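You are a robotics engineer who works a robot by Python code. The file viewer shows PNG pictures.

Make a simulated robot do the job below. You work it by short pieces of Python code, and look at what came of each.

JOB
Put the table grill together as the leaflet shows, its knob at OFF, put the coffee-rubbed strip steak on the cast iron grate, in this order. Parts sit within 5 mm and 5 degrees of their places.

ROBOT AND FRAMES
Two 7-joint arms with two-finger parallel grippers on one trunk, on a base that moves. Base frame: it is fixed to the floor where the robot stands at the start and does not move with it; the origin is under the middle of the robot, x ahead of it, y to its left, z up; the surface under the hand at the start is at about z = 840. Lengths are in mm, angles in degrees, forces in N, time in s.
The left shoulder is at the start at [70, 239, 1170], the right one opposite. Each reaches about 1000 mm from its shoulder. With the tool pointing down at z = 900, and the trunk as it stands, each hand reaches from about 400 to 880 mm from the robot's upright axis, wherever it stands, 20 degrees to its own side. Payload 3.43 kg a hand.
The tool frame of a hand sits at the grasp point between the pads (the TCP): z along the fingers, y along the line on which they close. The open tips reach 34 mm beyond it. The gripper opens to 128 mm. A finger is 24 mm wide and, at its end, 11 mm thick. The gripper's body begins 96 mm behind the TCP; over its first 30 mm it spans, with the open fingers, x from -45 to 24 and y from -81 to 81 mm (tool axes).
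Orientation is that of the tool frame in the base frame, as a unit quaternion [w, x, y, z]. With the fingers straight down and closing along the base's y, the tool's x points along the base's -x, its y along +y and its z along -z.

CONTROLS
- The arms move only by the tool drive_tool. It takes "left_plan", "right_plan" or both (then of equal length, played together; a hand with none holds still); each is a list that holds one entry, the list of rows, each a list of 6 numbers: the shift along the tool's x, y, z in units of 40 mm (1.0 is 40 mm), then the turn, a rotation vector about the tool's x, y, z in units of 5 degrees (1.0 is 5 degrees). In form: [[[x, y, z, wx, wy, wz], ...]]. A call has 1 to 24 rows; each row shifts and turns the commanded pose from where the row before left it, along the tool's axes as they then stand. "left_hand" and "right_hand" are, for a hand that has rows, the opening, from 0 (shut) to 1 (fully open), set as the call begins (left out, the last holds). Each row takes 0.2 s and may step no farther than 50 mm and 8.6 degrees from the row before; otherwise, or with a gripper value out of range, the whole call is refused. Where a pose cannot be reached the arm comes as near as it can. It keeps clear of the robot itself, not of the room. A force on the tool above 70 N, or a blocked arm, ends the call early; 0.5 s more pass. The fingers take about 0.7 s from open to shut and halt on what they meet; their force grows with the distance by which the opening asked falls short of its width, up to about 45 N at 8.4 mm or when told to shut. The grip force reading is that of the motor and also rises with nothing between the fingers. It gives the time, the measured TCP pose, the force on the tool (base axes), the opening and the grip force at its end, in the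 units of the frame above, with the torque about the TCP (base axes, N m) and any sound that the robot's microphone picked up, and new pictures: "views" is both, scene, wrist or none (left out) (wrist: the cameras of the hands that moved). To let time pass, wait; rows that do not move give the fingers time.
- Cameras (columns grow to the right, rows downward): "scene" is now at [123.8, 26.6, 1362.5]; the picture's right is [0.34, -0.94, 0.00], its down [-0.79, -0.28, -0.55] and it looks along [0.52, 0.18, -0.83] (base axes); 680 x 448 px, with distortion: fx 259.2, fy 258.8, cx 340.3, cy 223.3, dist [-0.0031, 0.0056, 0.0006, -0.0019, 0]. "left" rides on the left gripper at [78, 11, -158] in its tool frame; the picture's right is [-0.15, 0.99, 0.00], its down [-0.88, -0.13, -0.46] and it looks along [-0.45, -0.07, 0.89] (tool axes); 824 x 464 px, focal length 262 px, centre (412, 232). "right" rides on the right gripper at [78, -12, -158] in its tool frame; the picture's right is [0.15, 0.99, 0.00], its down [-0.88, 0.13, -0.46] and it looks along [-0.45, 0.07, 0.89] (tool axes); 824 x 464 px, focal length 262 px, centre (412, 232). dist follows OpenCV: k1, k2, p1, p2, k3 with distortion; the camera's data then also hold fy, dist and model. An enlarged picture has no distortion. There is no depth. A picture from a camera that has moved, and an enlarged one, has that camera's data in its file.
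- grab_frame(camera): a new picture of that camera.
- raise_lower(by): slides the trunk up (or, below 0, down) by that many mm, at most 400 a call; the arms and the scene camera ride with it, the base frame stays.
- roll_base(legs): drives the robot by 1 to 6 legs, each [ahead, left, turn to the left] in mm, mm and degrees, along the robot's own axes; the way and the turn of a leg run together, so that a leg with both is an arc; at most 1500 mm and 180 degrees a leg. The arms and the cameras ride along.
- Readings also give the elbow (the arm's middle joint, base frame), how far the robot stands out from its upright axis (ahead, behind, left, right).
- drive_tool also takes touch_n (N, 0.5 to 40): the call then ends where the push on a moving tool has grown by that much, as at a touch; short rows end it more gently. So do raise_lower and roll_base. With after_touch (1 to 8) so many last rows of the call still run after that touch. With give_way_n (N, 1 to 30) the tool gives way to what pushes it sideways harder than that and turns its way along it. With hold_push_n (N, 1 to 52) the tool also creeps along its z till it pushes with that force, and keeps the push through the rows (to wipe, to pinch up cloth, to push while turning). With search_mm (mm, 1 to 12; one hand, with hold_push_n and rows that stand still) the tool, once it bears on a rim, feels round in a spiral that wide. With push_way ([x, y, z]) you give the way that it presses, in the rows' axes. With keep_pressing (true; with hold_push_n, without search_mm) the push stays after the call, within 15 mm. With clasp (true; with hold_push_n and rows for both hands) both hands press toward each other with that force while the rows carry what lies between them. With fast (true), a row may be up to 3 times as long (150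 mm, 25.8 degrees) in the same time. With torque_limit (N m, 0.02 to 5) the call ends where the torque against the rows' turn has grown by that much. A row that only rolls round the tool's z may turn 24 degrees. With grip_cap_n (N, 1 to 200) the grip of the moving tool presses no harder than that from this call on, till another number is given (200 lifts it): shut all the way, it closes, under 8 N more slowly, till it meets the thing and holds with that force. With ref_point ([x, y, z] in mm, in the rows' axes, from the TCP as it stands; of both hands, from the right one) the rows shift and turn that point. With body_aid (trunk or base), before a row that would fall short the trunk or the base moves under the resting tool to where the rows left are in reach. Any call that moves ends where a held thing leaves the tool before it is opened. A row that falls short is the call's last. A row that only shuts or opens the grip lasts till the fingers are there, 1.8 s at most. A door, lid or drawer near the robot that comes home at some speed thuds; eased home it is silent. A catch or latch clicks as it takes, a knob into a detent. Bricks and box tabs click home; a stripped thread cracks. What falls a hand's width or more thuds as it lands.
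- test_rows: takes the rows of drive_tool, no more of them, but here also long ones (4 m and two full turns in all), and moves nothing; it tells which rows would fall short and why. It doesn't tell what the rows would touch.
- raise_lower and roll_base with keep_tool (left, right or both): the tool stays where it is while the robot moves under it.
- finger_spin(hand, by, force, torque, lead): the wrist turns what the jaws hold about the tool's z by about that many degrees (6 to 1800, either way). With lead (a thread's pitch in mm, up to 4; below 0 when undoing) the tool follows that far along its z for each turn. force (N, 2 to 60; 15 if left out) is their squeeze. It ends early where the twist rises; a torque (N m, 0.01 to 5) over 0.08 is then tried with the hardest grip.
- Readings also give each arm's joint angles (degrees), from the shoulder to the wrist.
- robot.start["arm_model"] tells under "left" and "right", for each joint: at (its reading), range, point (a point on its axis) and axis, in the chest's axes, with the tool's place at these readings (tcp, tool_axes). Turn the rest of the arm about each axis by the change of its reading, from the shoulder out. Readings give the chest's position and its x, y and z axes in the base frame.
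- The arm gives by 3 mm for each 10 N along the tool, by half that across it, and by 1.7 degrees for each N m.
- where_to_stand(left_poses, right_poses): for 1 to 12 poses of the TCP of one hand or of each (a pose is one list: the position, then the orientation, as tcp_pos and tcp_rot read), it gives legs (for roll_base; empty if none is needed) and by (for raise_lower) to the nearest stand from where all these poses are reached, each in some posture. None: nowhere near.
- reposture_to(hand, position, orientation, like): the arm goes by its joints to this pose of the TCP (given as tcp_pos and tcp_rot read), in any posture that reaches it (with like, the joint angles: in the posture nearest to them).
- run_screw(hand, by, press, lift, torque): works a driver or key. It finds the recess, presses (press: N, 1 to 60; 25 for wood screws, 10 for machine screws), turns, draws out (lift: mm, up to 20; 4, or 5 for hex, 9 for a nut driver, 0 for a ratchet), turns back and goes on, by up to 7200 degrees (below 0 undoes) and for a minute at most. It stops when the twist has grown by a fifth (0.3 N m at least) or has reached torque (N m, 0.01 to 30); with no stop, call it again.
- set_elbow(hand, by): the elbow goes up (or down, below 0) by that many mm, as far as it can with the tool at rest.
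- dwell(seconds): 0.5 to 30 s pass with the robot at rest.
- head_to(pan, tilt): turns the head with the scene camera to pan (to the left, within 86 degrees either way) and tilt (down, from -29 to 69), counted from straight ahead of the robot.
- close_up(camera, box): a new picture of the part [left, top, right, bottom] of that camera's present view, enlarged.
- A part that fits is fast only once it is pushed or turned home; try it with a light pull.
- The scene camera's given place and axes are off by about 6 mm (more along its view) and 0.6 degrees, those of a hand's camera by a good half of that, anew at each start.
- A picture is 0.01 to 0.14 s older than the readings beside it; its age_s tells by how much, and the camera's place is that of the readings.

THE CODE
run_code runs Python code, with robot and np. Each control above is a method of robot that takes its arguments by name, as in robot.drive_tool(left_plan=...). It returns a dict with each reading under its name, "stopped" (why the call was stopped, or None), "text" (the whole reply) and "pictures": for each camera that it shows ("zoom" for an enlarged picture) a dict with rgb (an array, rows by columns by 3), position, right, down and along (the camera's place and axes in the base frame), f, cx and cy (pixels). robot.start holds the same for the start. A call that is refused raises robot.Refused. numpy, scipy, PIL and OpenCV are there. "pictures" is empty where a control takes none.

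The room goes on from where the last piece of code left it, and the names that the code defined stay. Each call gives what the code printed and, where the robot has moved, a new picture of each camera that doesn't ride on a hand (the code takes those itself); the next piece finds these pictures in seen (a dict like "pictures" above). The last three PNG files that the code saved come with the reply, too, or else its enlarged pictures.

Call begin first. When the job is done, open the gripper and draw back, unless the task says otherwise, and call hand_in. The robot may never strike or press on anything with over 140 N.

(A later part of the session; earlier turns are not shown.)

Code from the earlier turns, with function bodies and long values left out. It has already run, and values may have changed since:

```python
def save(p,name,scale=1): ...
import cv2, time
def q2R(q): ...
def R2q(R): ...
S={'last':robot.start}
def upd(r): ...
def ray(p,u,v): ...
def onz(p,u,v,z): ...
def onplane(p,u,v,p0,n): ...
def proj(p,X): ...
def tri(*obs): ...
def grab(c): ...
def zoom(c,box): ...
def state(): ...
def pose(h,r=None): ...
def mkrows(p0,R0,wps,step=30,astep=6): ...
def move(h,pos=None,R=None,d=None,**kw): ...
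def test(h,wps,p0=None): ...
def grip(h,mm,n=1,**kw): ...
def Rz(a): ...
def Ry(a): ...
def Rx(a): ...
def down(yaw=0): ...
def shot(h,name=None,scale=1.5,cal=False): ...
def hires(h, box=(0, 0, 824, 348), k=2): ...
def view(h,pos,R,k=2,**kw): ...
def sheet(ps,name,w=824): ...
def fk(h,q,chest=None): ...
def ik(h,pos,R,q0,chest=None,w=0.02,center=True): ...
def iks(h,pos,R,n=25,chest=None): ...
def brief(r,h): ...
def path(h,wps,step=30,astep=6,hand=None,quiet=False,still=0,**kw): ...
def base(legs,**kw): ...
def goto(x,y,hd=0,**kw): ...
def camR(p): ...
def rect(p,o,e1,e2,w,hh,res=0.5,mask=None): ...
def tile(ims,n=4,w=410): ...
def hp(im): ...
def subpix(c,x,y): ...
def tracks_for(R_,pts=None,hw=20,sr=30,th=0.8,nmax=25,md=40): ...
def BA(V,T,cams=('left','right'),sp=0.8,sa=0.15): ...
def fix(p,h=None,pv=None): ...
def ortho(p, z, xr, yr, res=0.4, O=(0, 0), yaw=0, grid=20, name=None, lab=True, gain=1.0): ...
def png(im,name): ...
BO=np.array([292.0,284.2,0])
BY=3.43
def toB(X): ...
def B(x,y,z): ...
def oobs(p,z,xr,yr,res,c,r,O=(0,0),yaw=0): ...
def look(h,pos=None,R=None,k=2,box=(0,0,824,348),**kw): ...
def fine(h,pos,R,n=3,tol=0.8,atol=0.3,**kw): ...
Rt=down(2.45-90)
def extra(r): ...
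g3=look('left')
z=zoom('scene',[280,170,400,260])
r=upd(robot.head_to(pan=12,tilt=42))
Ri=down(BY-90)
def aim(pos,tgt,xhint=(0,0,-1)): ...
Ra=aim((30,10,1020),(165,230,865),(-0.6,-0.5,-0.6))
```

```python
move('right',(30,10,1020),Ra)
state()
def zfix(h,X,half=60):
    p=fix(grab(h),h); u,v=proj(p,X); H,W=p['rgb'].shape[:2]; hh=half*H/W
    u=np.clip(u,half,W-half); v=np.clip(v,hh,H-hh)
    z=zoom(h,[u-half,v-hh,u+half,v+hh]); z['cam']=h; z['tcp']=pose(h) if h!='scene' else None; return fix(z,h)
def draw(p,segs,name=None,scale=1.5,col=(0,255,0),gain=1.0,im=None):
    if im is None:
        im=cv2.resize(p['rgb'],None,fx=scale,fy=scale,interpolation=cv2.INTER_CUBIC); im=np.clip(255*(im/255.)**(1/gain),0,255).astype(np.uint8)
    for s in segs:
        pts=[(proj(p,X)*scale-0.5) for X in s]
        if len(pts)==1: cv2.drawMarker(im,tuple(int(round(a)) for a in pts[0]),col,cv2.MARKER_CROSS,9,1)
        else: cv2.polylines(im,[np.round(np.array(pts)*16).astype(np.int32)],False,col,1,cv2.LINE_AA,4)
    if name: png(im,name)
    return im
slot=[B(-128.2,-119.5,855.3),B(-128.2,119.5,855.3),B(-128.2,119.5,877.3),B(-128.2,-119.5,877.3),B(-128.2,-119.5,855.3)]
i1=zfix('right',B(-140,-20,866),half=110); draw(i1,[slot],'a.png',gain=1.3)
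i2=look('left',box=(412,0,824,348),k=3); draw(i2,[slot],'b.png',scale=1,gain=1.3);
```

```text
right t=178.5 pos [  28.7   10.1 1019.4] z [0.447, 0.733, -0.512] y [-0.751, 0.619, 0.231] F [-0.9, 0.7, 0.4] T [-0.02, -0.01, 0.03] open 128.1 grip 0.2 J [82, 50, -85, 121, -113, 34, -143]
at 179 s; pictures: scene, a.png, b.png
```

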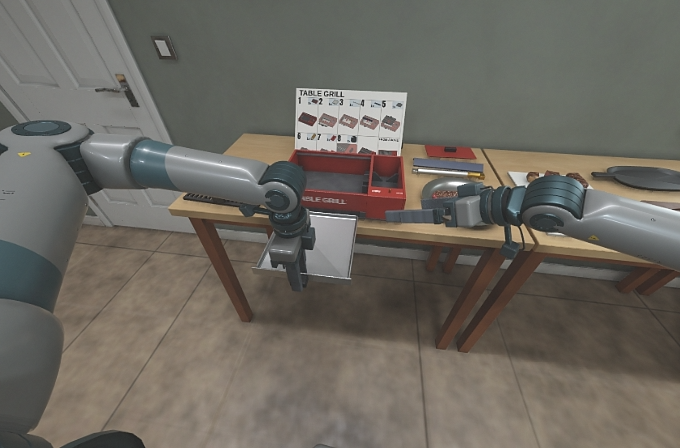

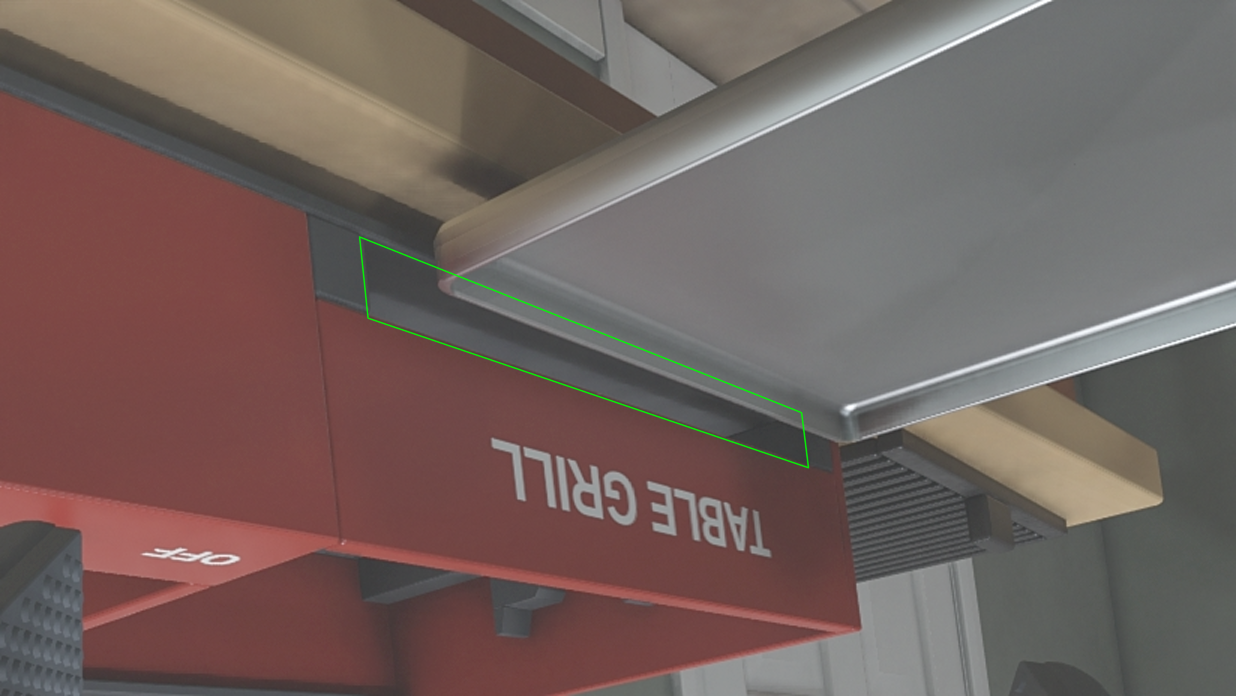

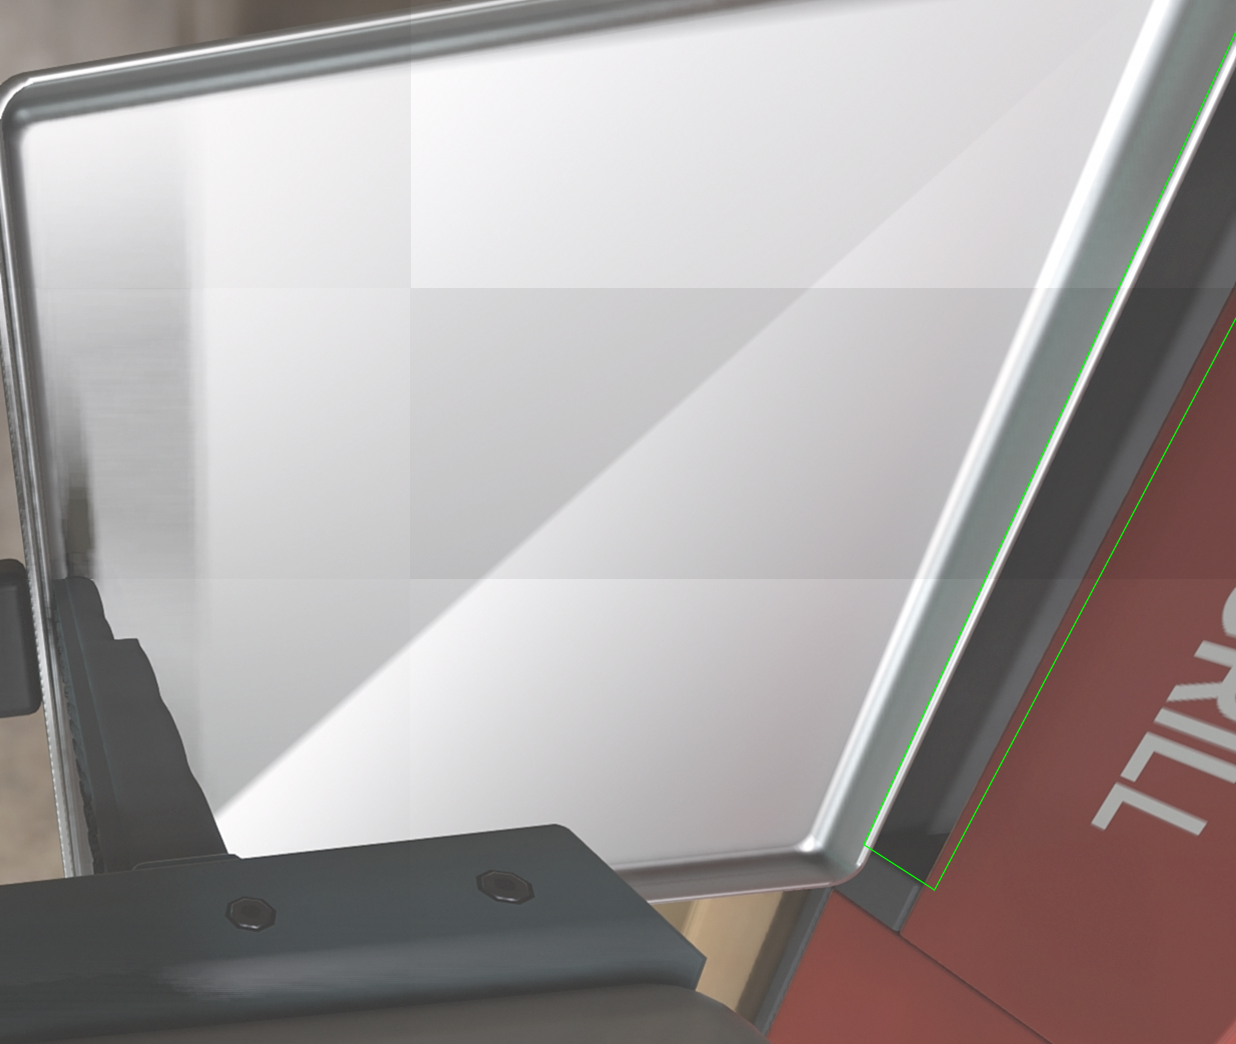

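```python
X_,e=tri((i1,438/1.5,289/1.5),(i2,856,884)); print(toB(X_),e)
for z in (868,872,876):
    print(z,'RR',toB(onz(i1,438/1.5,289/1.5,z)),'RL',toB(onz(i1,845/1.5,444/1.5,z)),'Rside',toB(onz(i1,1050/1.5,0,z)),'Lside',toB(onz(i1,1236/1.5,325/1.5,z)))
    print('   left cam RR',toB(onz(i2,856,884,z)),'rear',toB(onz(i2,1236,65,z)),'Lside',toB(onz(i2,30,73,z)),toB(onz(i2,500,-1,z)))
print(toB(pose('left')[0]))
```

```text
[-150.1 -115.7  875.8] [0.4, 0.4]
868 RR [-137.8 -101.5  868. ] RL [-137.9  133.9  868. ] Rside [-303.8 -102.2  868. ] Lside [-281.9  135.3  868. ]
   left cam RR [-140.9 -123.4  868. ] rear [-141.2   85.6  868. ] Lside [-376.3  117.   868. ] [-286.1  115.8  868. ]
872 RR [-143.8 -108.5  872. ] RL [-143.8  121.2  872. ] Rside [-305.8 -109.2  872. ] Lside [-284.4  122.5  872. ]
   left cam RR [-146.  -119.3  872. ] rear [-146.3   85.5  872. ] Lside [-376.6  116.2  872. ] [-288.2  115.1  872. ]
876 RR [-149.7 -115.6  876. ] RL [-149.8  108.4  876. ] Rside [-307.7 -116.3  876. ] Lside [-286.9  109.8  876. ]
   left cam RR [-151.1 -115.1  876. ] rear [-151.3   85.4  876. ] Lside [-376.8  115.4  876. ] [-290.3  114.3  876. ]
[-400.6    0.5  899.7]
at 179 s; pictures: none, as the robot has not moved
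```

```python
def rel(h,d=(0,0,0),rot=None,step=30,astep=6,**kw):
    p,R=pose(h); return path(h,[(p+np.array(d,float),R if rot is None else rot@R)],step=step,astep=astep,**kw)
EX=Rz(BY)[:,0]; EY=Rz(BY)[:,1]; EZ=np.array([0,0,1.])
r=rel('left',EX*50-EZ*0.7+EY*0.3,step=5,touch_n=4)
print(toB(pose('left')[0]))
i1=zfix('right',B(-140,-20,866),half=110); draw(i1,[slot],'a.png',gain=1.3);
```

```text
left t=182.2 pos [-59.6 263.7 899.5] z [0.0, -0.003, -1.0] y [0.998, 0.062, -0.0] F [-0.5, 0.3, -2.0] T [-0.04, 0.27, 0.0] open 32.5 grip 44.8 J [93, 42, -100, 118, 88, -82, -10] 
[-352.2    0.6  899.5]
at 182 s; pictures: scene, a.png
```

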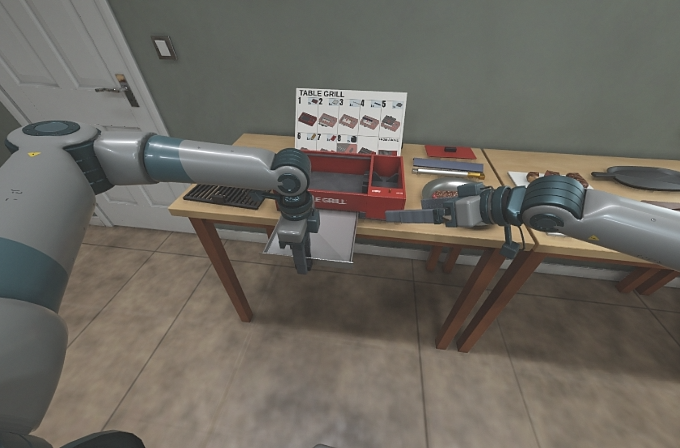

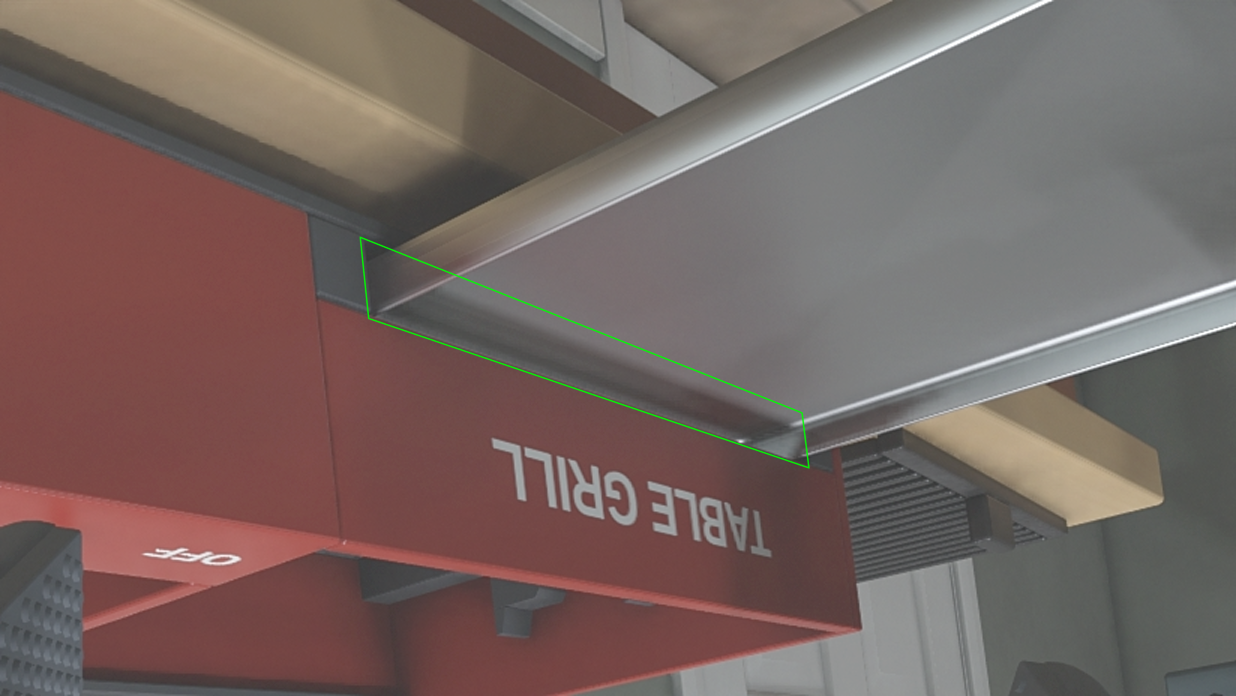

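```python
r=rel('left',EX*90-EZ*1.0,step=5,touch_n=5)
if not r['stopped']: r=rel('left',EX*80-EZ*1.0,step=5,touch_n=5)
print(toB(pose('left')[0]))
i1=zfix('right',B(-140,-20,890),half=130); draw(i1,[slot],'a.png',gain=1.3);
```

```text
left t=186.5 pos [ 28.7 268.4 896.8] z [0.0, -0.003, -1.0] y [0.998, 0.062, -0.0] F [-0.2, -0.4, -2.3] T [-0.01, 0.28, -0.01] open 32.5 grip 45.3 J [92, 38, -99, 101, 90, -82, -23] 
left t=190.4 pos [110.6 274.6 896. ] z [0.0, -0.003, -1.0] y [0.998, 0.062, -0.0] F [0.1, 0.9, -2.8] T [0.01, 0.27, 0.04] open 32.5 grip 44.7 J [93, 31, -99, 82, 93, -82, -36] 
[-181.6    1.3  896. ]
at 190 s; pictures: scene, a.png
```

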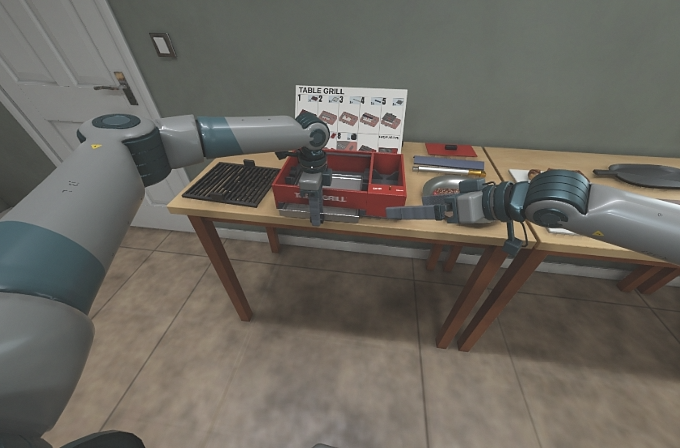

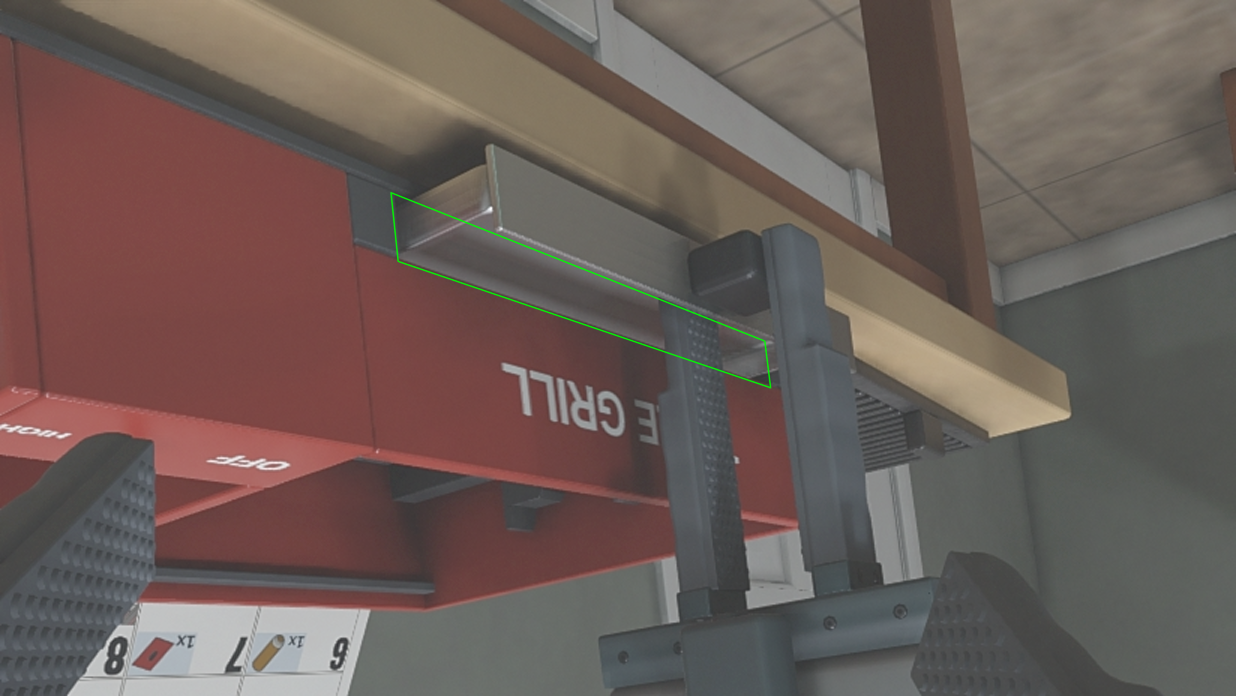

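```python
rel('left',-EZ*0.7,quiet=True)
grip('left',42)
rel('left',EZ*45,step=10)
rel('left',-EX*45,step=15,hand=0.0)
rel('left',-EZ*44,step=10,touch_n=5)
print(toB(pose('left')[0]))
r=rel('left',EX*50,step=5,touch_n=6); print(toB(pose('left')[0]))
if not r['stopped']: r=rel('left',EX*14,step=1.5,touch_n=4); print(toB(pose('left')[0]))
i1=zfix('right',B(-140,-20,890),half=130); draw(i1,[slot],'a.png',gain=1.3);
```

```text
left t=191.8 pos [110.8 274.7 896. ] z [-0.001, -0.004, -1.0] y [0.998, 0.062, -0.002] F [-0.3, 1.3, -0.3] T [0.0, 0.04, 0.0] open 42.4 grip 0.1 J [92, 31, -99, 82, 93, -82, -36] 
left t=193.3 pos [110.3 273.1 939. ] z [-0.001, -0.004, -1.0] y [0.998, 0.062, -0.002] F [0.3, 0.3, -0.1] T [-0.01, -0.02, -0.01] open 42.4 grip 0.1 J [95, 32, -97, 82, 95, -86, -36] 
left t=194.5 pos [ 65.3 268.7 937.1] z [0.004, -0.001, -1.0] y [0.998, 0.061, 0.004] F [-0.4, 0.1, -0.3] T [0.03, -0.01, 0.02] open 0.0 grip 34.7 J [95, 35, -97, 93, 94, -85, -28] 
left t=196.8 pos [ 63.8 270.1 894.8] z [0.001, -0.001, -1.0] y [0.998, 0.061, 0.001] F [-0.5, 0.4, -0.1] T [0.0, 0.02, 0.01] open 0.0 grip 35.3 J [92, 35, -98, 93, 91, -82, -28] 
[-228.6   -0.4  894.8]
left t=199.4 pos [115.1 272.9 896.4] z [-0.001, -0.001, -1.0] y [0.998, 0.062, -0.001] F [-1.1, -0.1, 0.1] T [-0.02, 0.04, -0.01] open 0.0 grip 34.2 J [91, 31, -98, 80, 92, -82, -36] 
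[-177.3   -0.7  896.4]
left t=201.5 pos [121.  274.3 896.3] z [0.0, 0.0, -1.0] y [0.998, 0.062, 0.0] F [-1.8, 1.5, 0.2] T [-0.03, -0.02, 0.0] open 0.0 grip 34.6 J [90, 30, -98, 79, 92, -83, -37] STOP: stopped in row 8 (left hand): the force on the tool changed by as much as was asked; the commanded pose now lies on the row's line, as far along as the tool got
[-171.3    0.3  896.3]
at 201 s; pictures: scene, a.png
```

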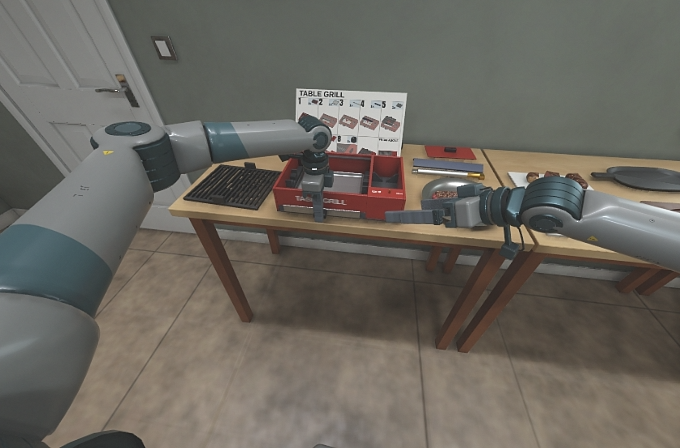

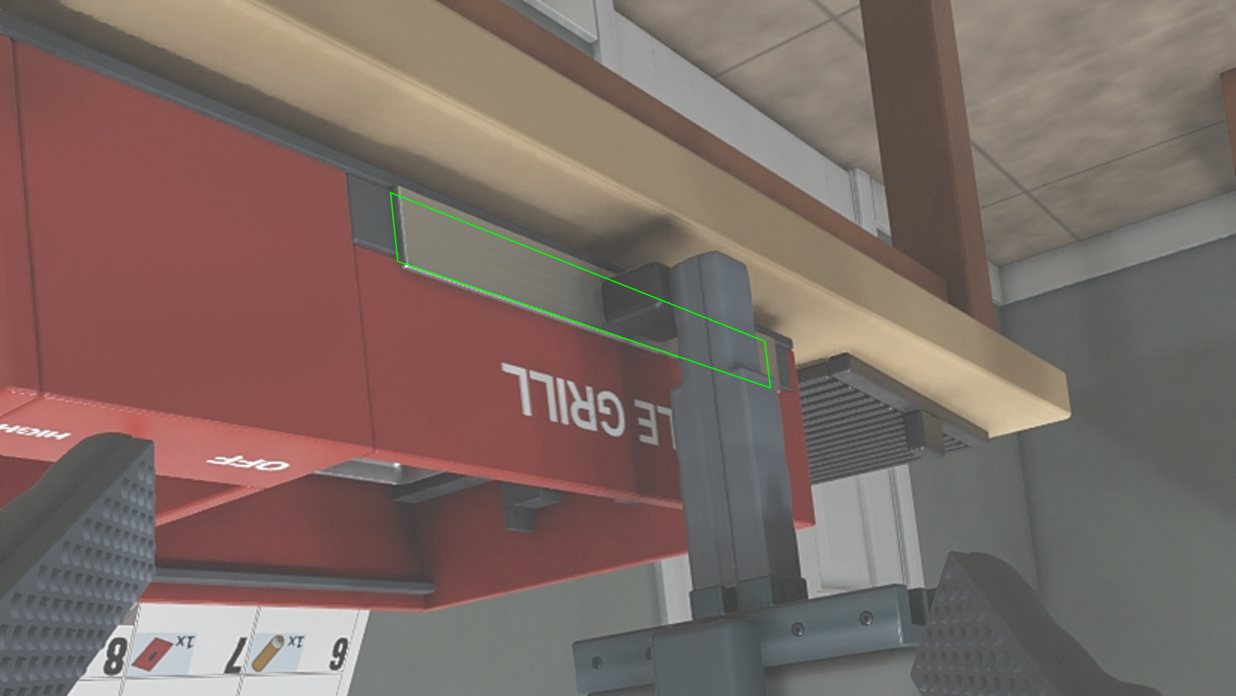

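```python
i1=zfix('right',B(-130,-115,870),half=35); draw(i1,[slot],'a.png',gain=1.3);
i2=look('left'); ortho(i2,882,(-190,-90),(-150,150),res=0.2,O=BO[:2],yaw=BY,grid=10,name='b.png',gain=1.3); save(i2,'c.png')
```

```text
at 202 s; pictures: scene, a.png, b.png, c.png
```

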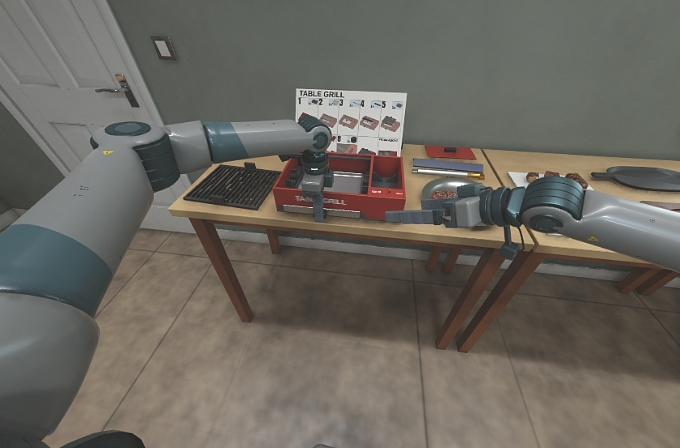

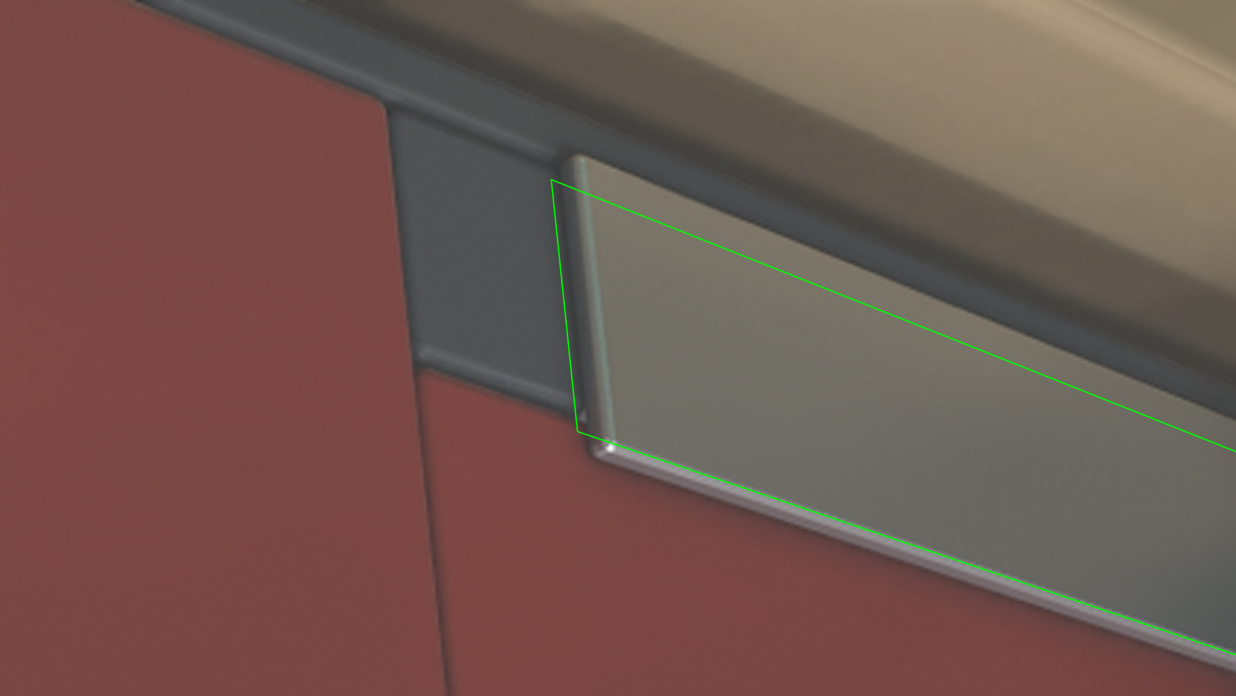

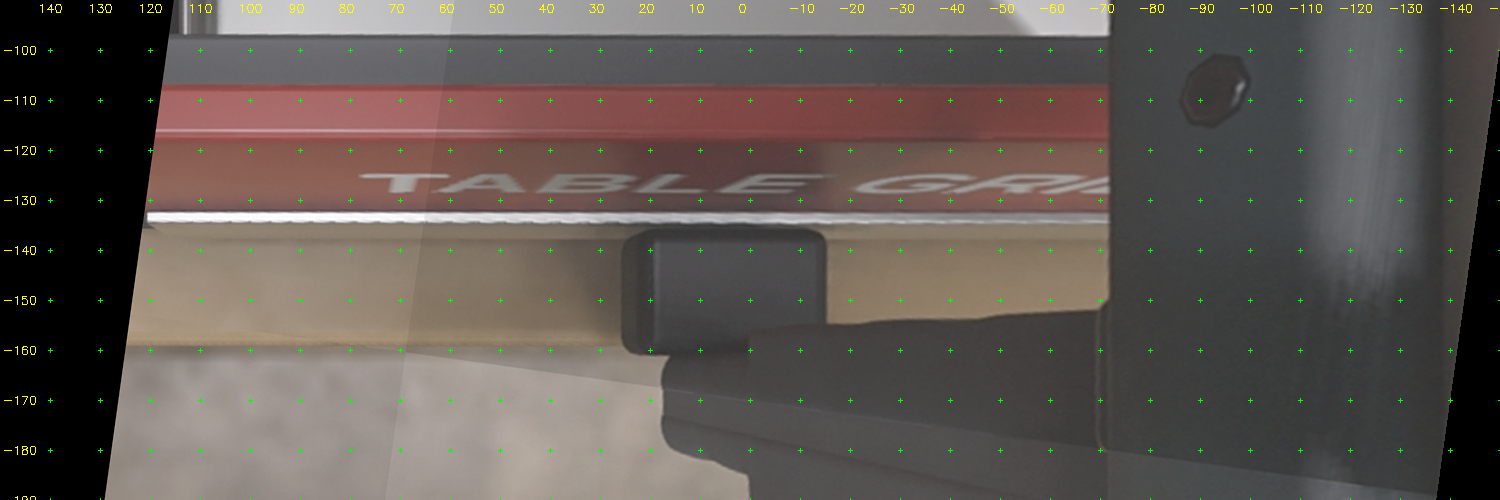

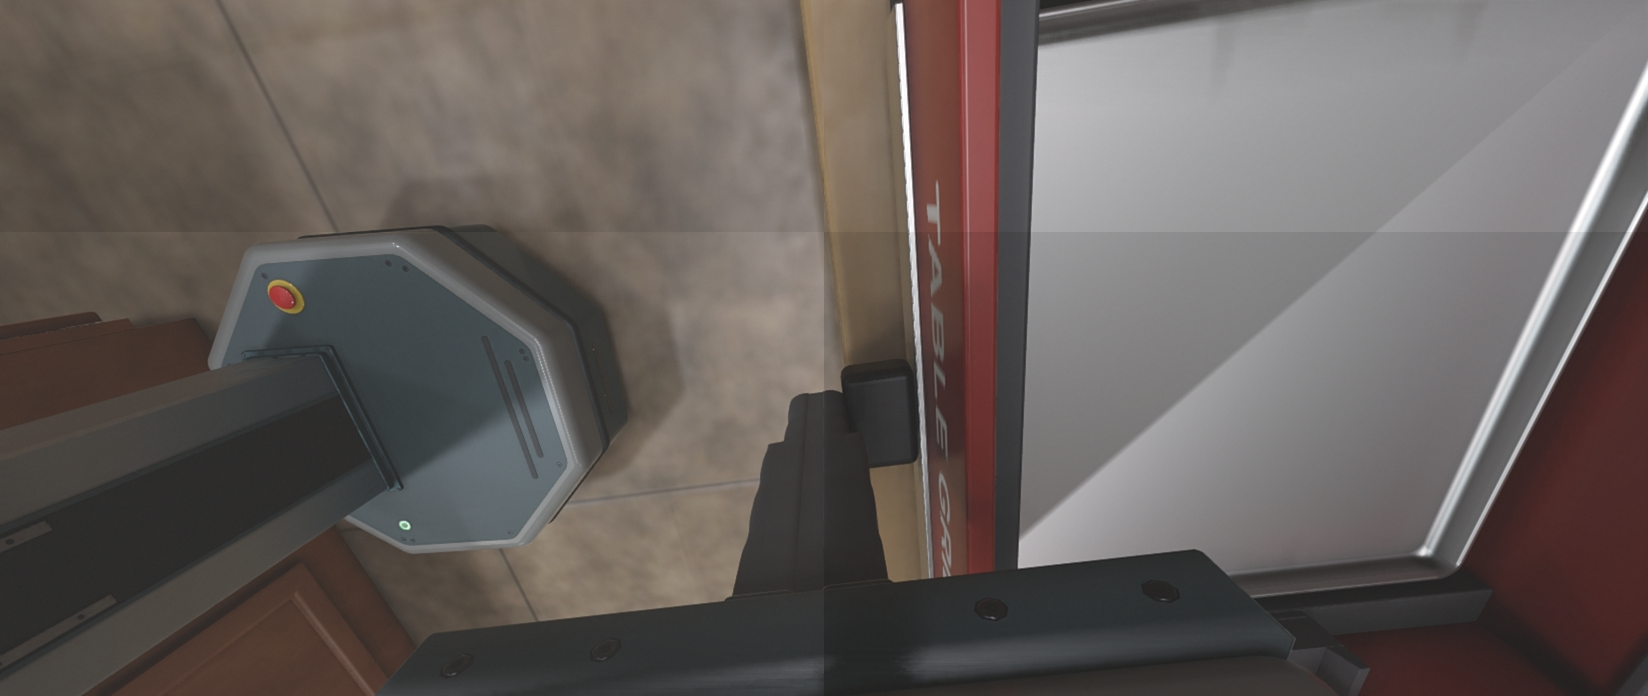

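```python
rel('left',-EX*30,step=10)
move('left',(30,400,1100),down(-45))
move('left',(-60,560,1150),down(0),hand=1.0)
move('right',(-20,-120,1120),down(0))
goto(-170,0)
r=upd(robot.head_to(pan=-5,tilt=45))
b1=look('right',(560,-150,1020),down(0))
b2=look('right',(560,-150,1020),down(-87))
ortho(b1,853,(460,780),(-320,100),res=0.33,name='a.png',gain=1.2);
ortho(b2,853,(460,780),(-320,100),res=0.33,name='b.png',gain=1.2);
```

```text
left t=203.1 pos [ 93.  272.8 896.1] z [0.004, -0.001, -1.0] y [0.998, 0.059, 0.004] F [0.0, 0.8, -0.2] T [0.02, -0.02, 0.0] open 0.0 grip 34.8 J [90, 33, -97, 86, 91, -83, -33] 
left t=205.5 pos [  30.3  399.7 1097.2] z [0.001, -0.003, -1.0] y [0.709, 0.705, -0.001] F [0.1, 0.7, -0.3] T [0.02, 0.02, -0.03] open 0.0 grip 35.0 J [108, 49, -92, 95, 103, -100, 2] 
left t=208.2 pos [ -61.4  558.5 1153.8] z [-0.002, 0.004, -1.0] y [-0.01, 1.0, 0.004] F [-0.2, 0.4, 0.5] T [0.0, -0.04, 0.03] open 127.7 grip 0.1 J [119, 67, -94, 98, 105, -111, 34] 
right t=211.3 pos [ -21.5 -119.1 1121.6] z [0.002, -0.0, -1.0] y [0.002, 1.0, 0.0] F [-1.2, 0.3, 0.8] T [0.04, -0.01, 0.02] open 128.1 grip 0.0 J [112, 40, -91, 104, -71, 98, -115] 
base [-172.7, 0.2, -0.7] chest [-167.2, 2.6, 1170.3] None []
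right t=218.2 pos [ 558.6 -152.9 1019.5] z [-0.008, -0.004, -1.0] y [-0.002, 1.0, -0.004] F [-0.4, 0.0, -0.7] T [0.0, 0.0, -0.02] open 128.1 grip 0.0 J [100, 22, -94, 69, -81, 93, -134] 
right t=222.2 pos [ 560.  -149.1 1019.6] z [-0.001, 0.001, -1.0] y [0.999, 0.048, -0.001] F [-0.1, -1.0, -0.6] T [-0.02, 0.0, 0.02] open 128.1 grip 0.1 J [102, 22, -99, 69, -78, 90, -47]
at 223 s; pictures: scene, a.png, b.png
```

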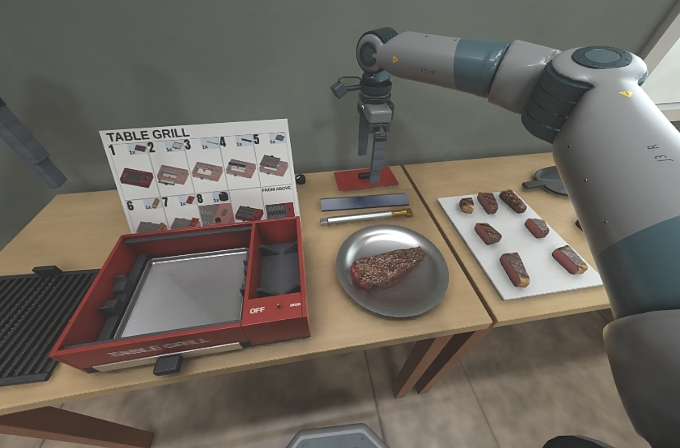

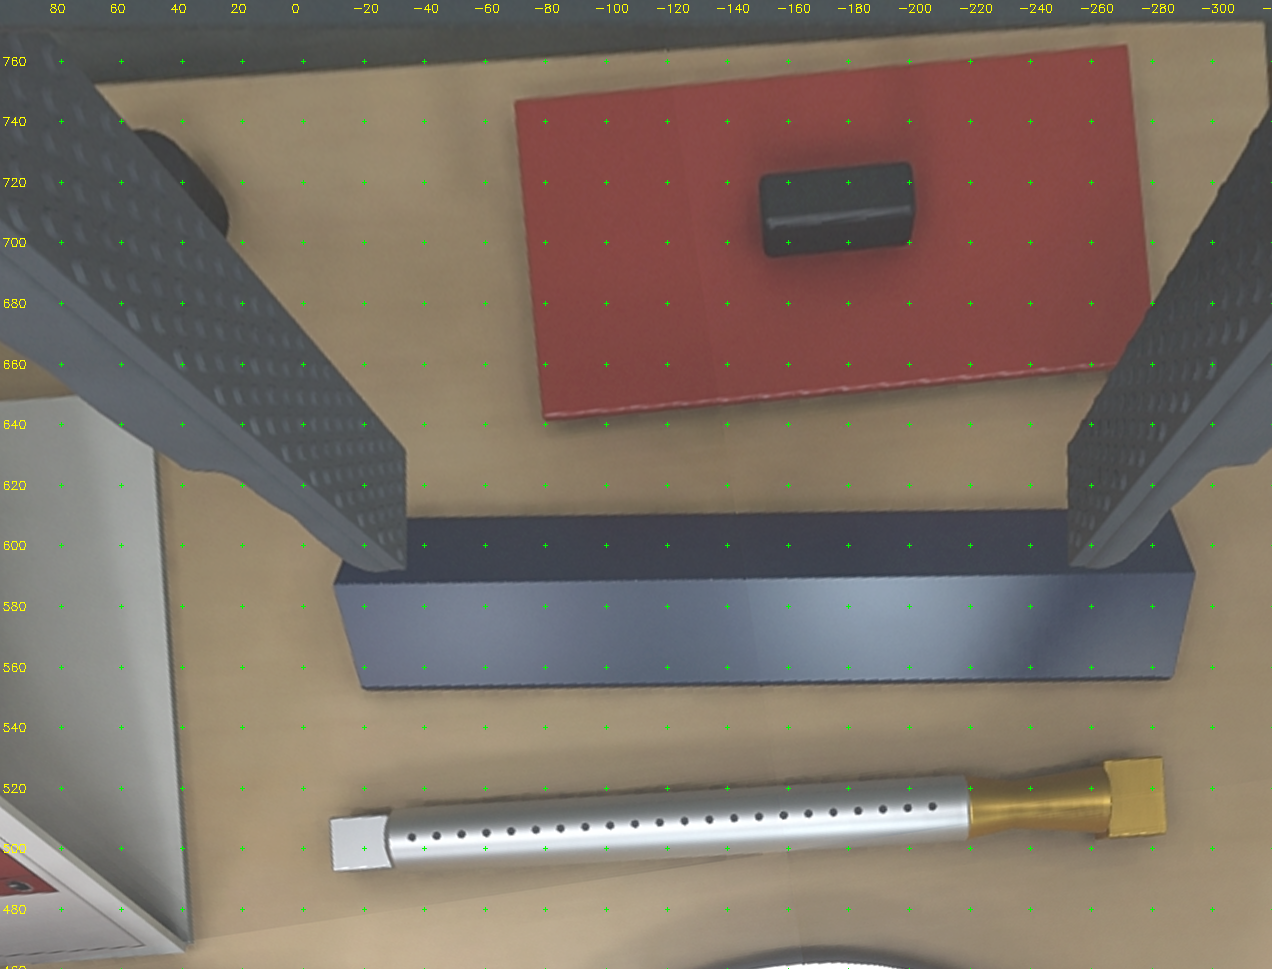

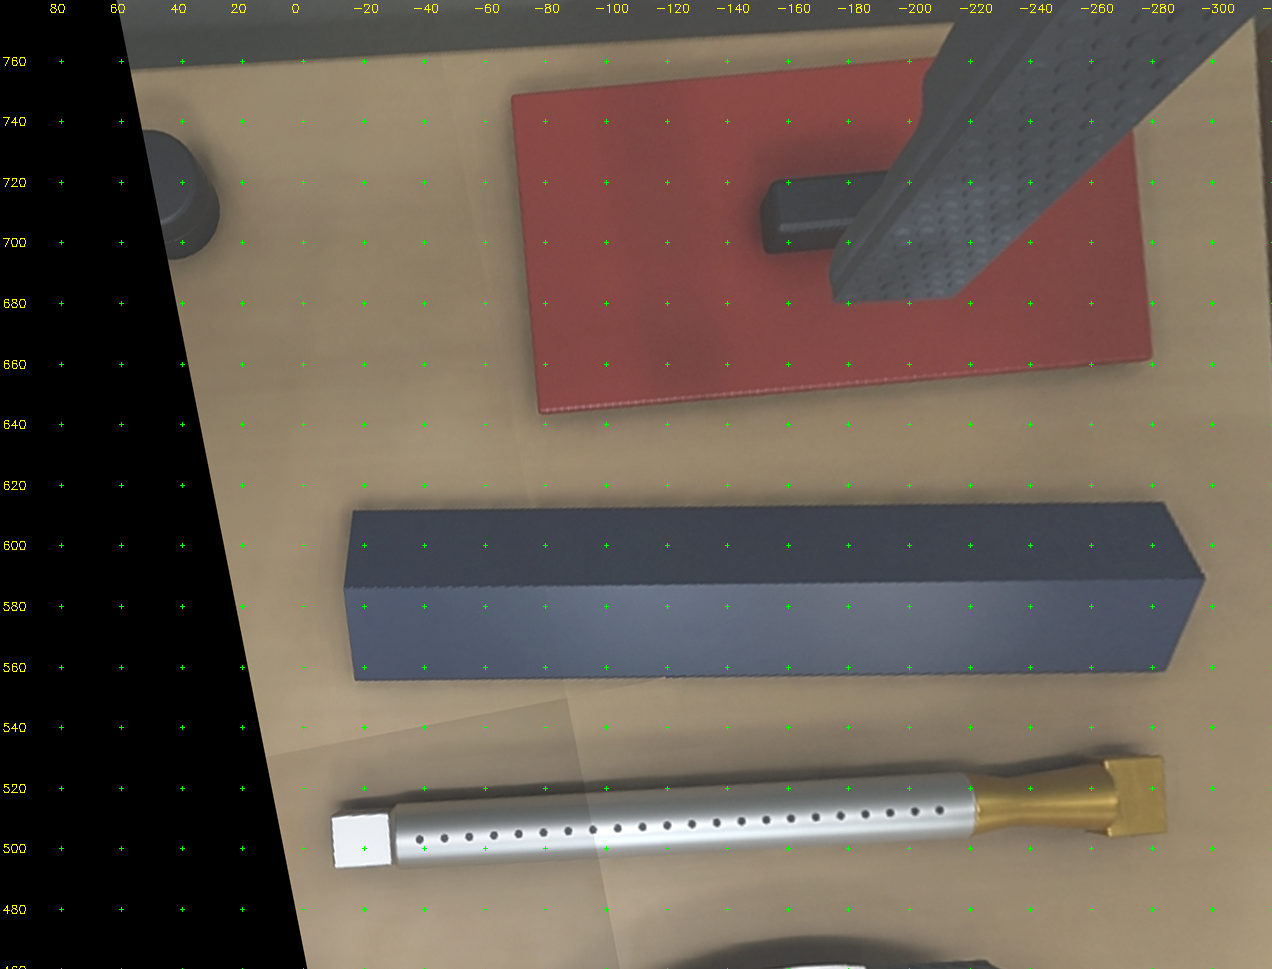

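```python
def tt(pa,pb,z,xr,yr,res,D,O=(0,0),yaw=0,f=lambda x:x):
    out={}
    for n,(a,b) in D.items():
        X_,e=tri(oobs(pa,z,xr,yr,res,*a,O=O,yaw=yaw),oobs(pb,z,xr,yr,res,*b,O=O,yaw=yaw)); out[n]=X_; print(n,f(X_),e)
    return out
P=tt(b1,b2,853,(460,780),(-320,100),.33,dict(h1=((412,837),(420,839)),h22=((933,806),(940,810)),steelF=((333,870),(334,867)),steelB=((330,818),(332,815)),brassF=((1165,832),(1166,832)),brassB=((1162,757),(1163,756)),ridgeL=((334,584),(344,588)),ridgeR=((1195,572),(1205,576)),tFL=((363,688),(355,680)),tFR=((1172,677),(1166,670)),tBR=((1170,509),(1164,503)),lidFL=((544,417),(539,412)),lidBL=((515,101),(511,96))))
z=zoom('scene',[310,160,420,230]); save(z,'a.png',2)
```

```text
h1 [503.7 -39.1 860.4] [0.5, 0.5]
h22 [ 513.4 -206.8  860.6] [0.1, 0.1]
steelF [493.4  -9.8 852.2] [0.5, 0.5]
steelB [510.6  -9.2 853. ] [0.6, 0.6]
brassF [ 505.5 -284.3  853.7] [0.1, 0.1]
brassB [ 530.4 -283.6  853. ] [0.2, 0.2]
ridgeL [584.4 -15.1 863.1] [0.4, 0.4]
ridgeR [ 588.4 -290.6  862.6] [0.3, 0.3]
tFL [555.6 -15.1 842. ] [0.4, 0.4]
tFR [ 559.  -290.6  843.8] [0.4, 0.4]
tBR [ 615.6 -289.5  844.5] [0.2, 0.2]
lidFL [645.9 -77.9 846.4] [0.2, 0.2]
lidBL [751.4 -68.5 847.5] [0.3, 0.3]
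at 223 s; pictures: a.png
```

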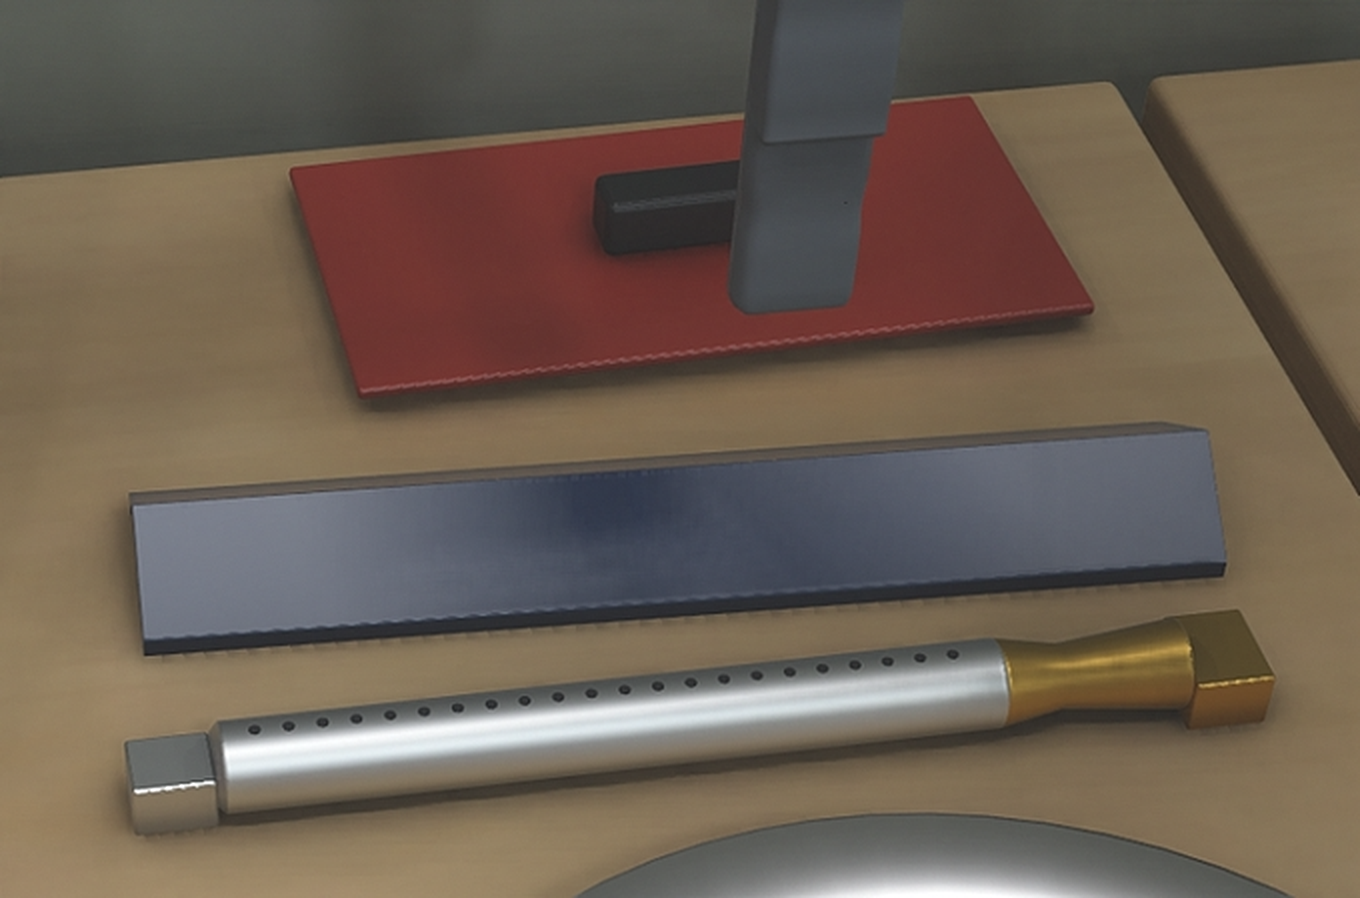

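```python
Rb=down(3.33-90)
move('right',(510.3,-152,925),Rb,hand=44/128)
move('right',(510.3,-152,900),Rb,step=10)
q=look('right'); ortho(q,860.5,(460,600),(-300,0),res=0.22,grid=10,name='a.png',gain=1.2);
```

```text
right t=224.2 pos [ 511.1 -149.3  926.1] z [0.007, 0.002, -1.0] y [0.999, 0.054, 0.007] F [0.0, -0.5, 0.1] T [0.01, 0.0, -0.03] open 44.2 grip 0.1 J [97, 27, -103, 84, -83, 81, -38] 
right t=225.2 pos [ 508.9 -152.8  897.8] z [-0.003, -0.0, -1.0] y [0.998, 0.059, -0.003] F [0.3, 0.1, -0.7] T [-0.03, 0.02, -0.03] open 44.2 grip 0.2 J [95, 27, -104, 84, -84, 79, -38]
at 226 s; pictures: scene, a.png
```

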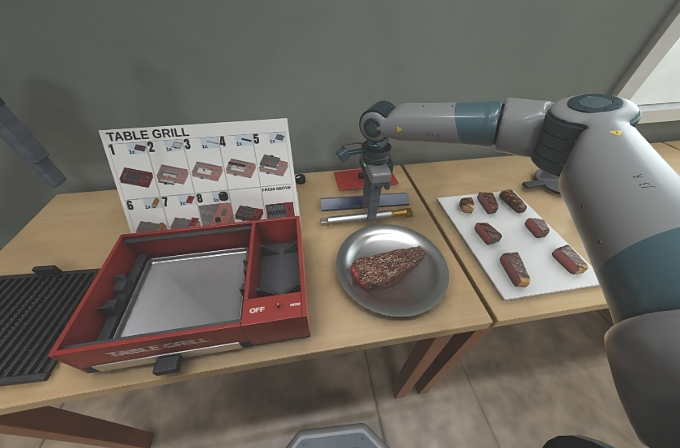

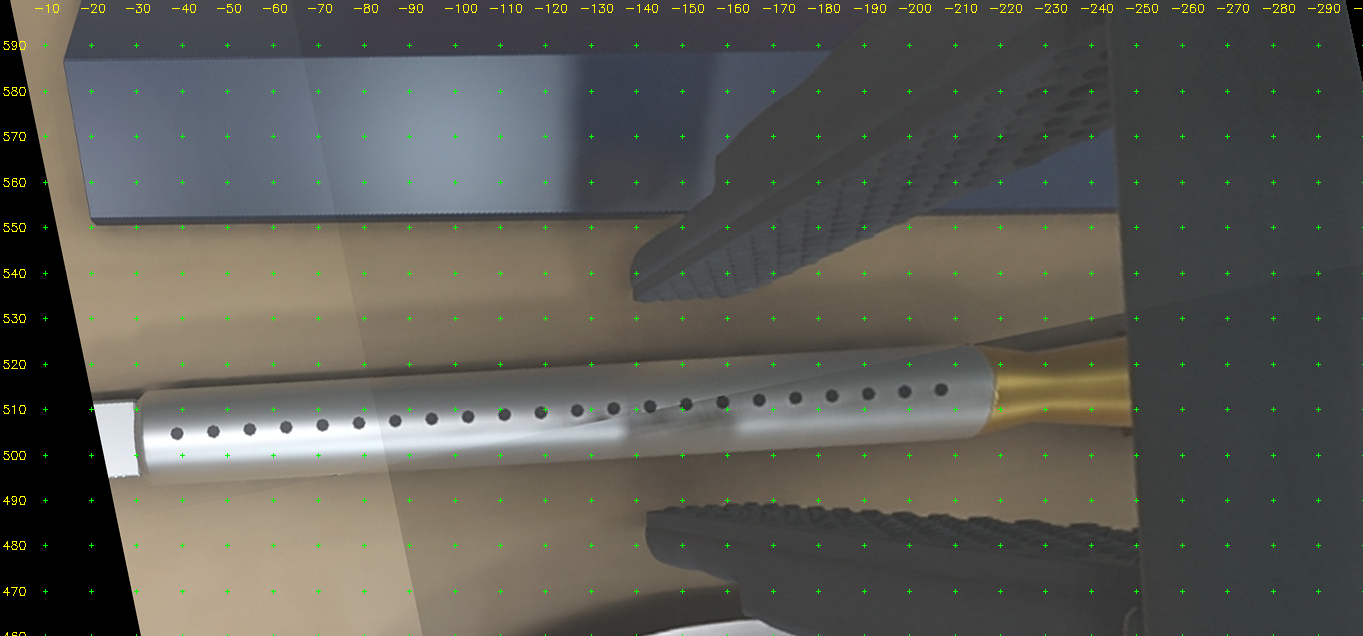

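```python
p,R=pose('right'); rel('right',(0.7,0,877.5-p[2]),step=5,touch_n=4)
grip('right',0); state()
rel('right',(0,0,30),step=8,still=3)
def toolortho(p,zt,xr,yr,res=0.2,grid=10,name=None,gain=1.2):
    # view in the tool frame: up = +y_tool, left = +x_tool ; plane z_tool=zt
    P,R=p['tcp']; q=dict(p); F=np.array([[0,1,0],[1,0,0],[0,0,-1.]])
    q['position']=F@R.T@(np.array(p['position'])-P)
    for k in('right','down','along'): q[k]=F@R.T@np.array(p[k])
    return ortho(q,-zt,yr,xr,res=res,grid=grid,name=name,gain=gain)
q=look('right'); toolortho(q,17,(-130,150),(-40,40),name='a.png');
z=zoom('scene',[310,160,420,230]); save(z,'b.png',1.5)
```

```text
right t=227.2 pos [ 510.7 -153.4  876.6] z [-0.006, -0.0, -1.0] y [0.998, 0.059, -0.006] F [0.2, -0.4, -0.2] T [-0.03, 0.0, -0.02] open 44.2 grip 0.1 J [93, 27, -104, 83, -86, 78, -38] 
right t=228.3 pos [ 510.6 -153.3  876.6] z [-0.006, -0.0, -1.0] y [0.998, 0.059, -0.006] F [0.2, 1.1, 0.3] T [0.01, -0.02, -0.01] open 20.6 grip 45.1 J [93, 27, -104, 83, -86, 78, -38] 
right t=230.3 pos [ 510.6 -154.6  908.1] z [-0.004, -0.002, -1.0] y [0.998, 0.059, -0.004] F [-0.2, -0.8, -2.3] T [0.0, 0.02, 0.0] open 20.6 grip 45.0 J [96, 27, -103, 84, -84, 80, -38]
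at 231 s; pictures: scene, a.png, b.png
```

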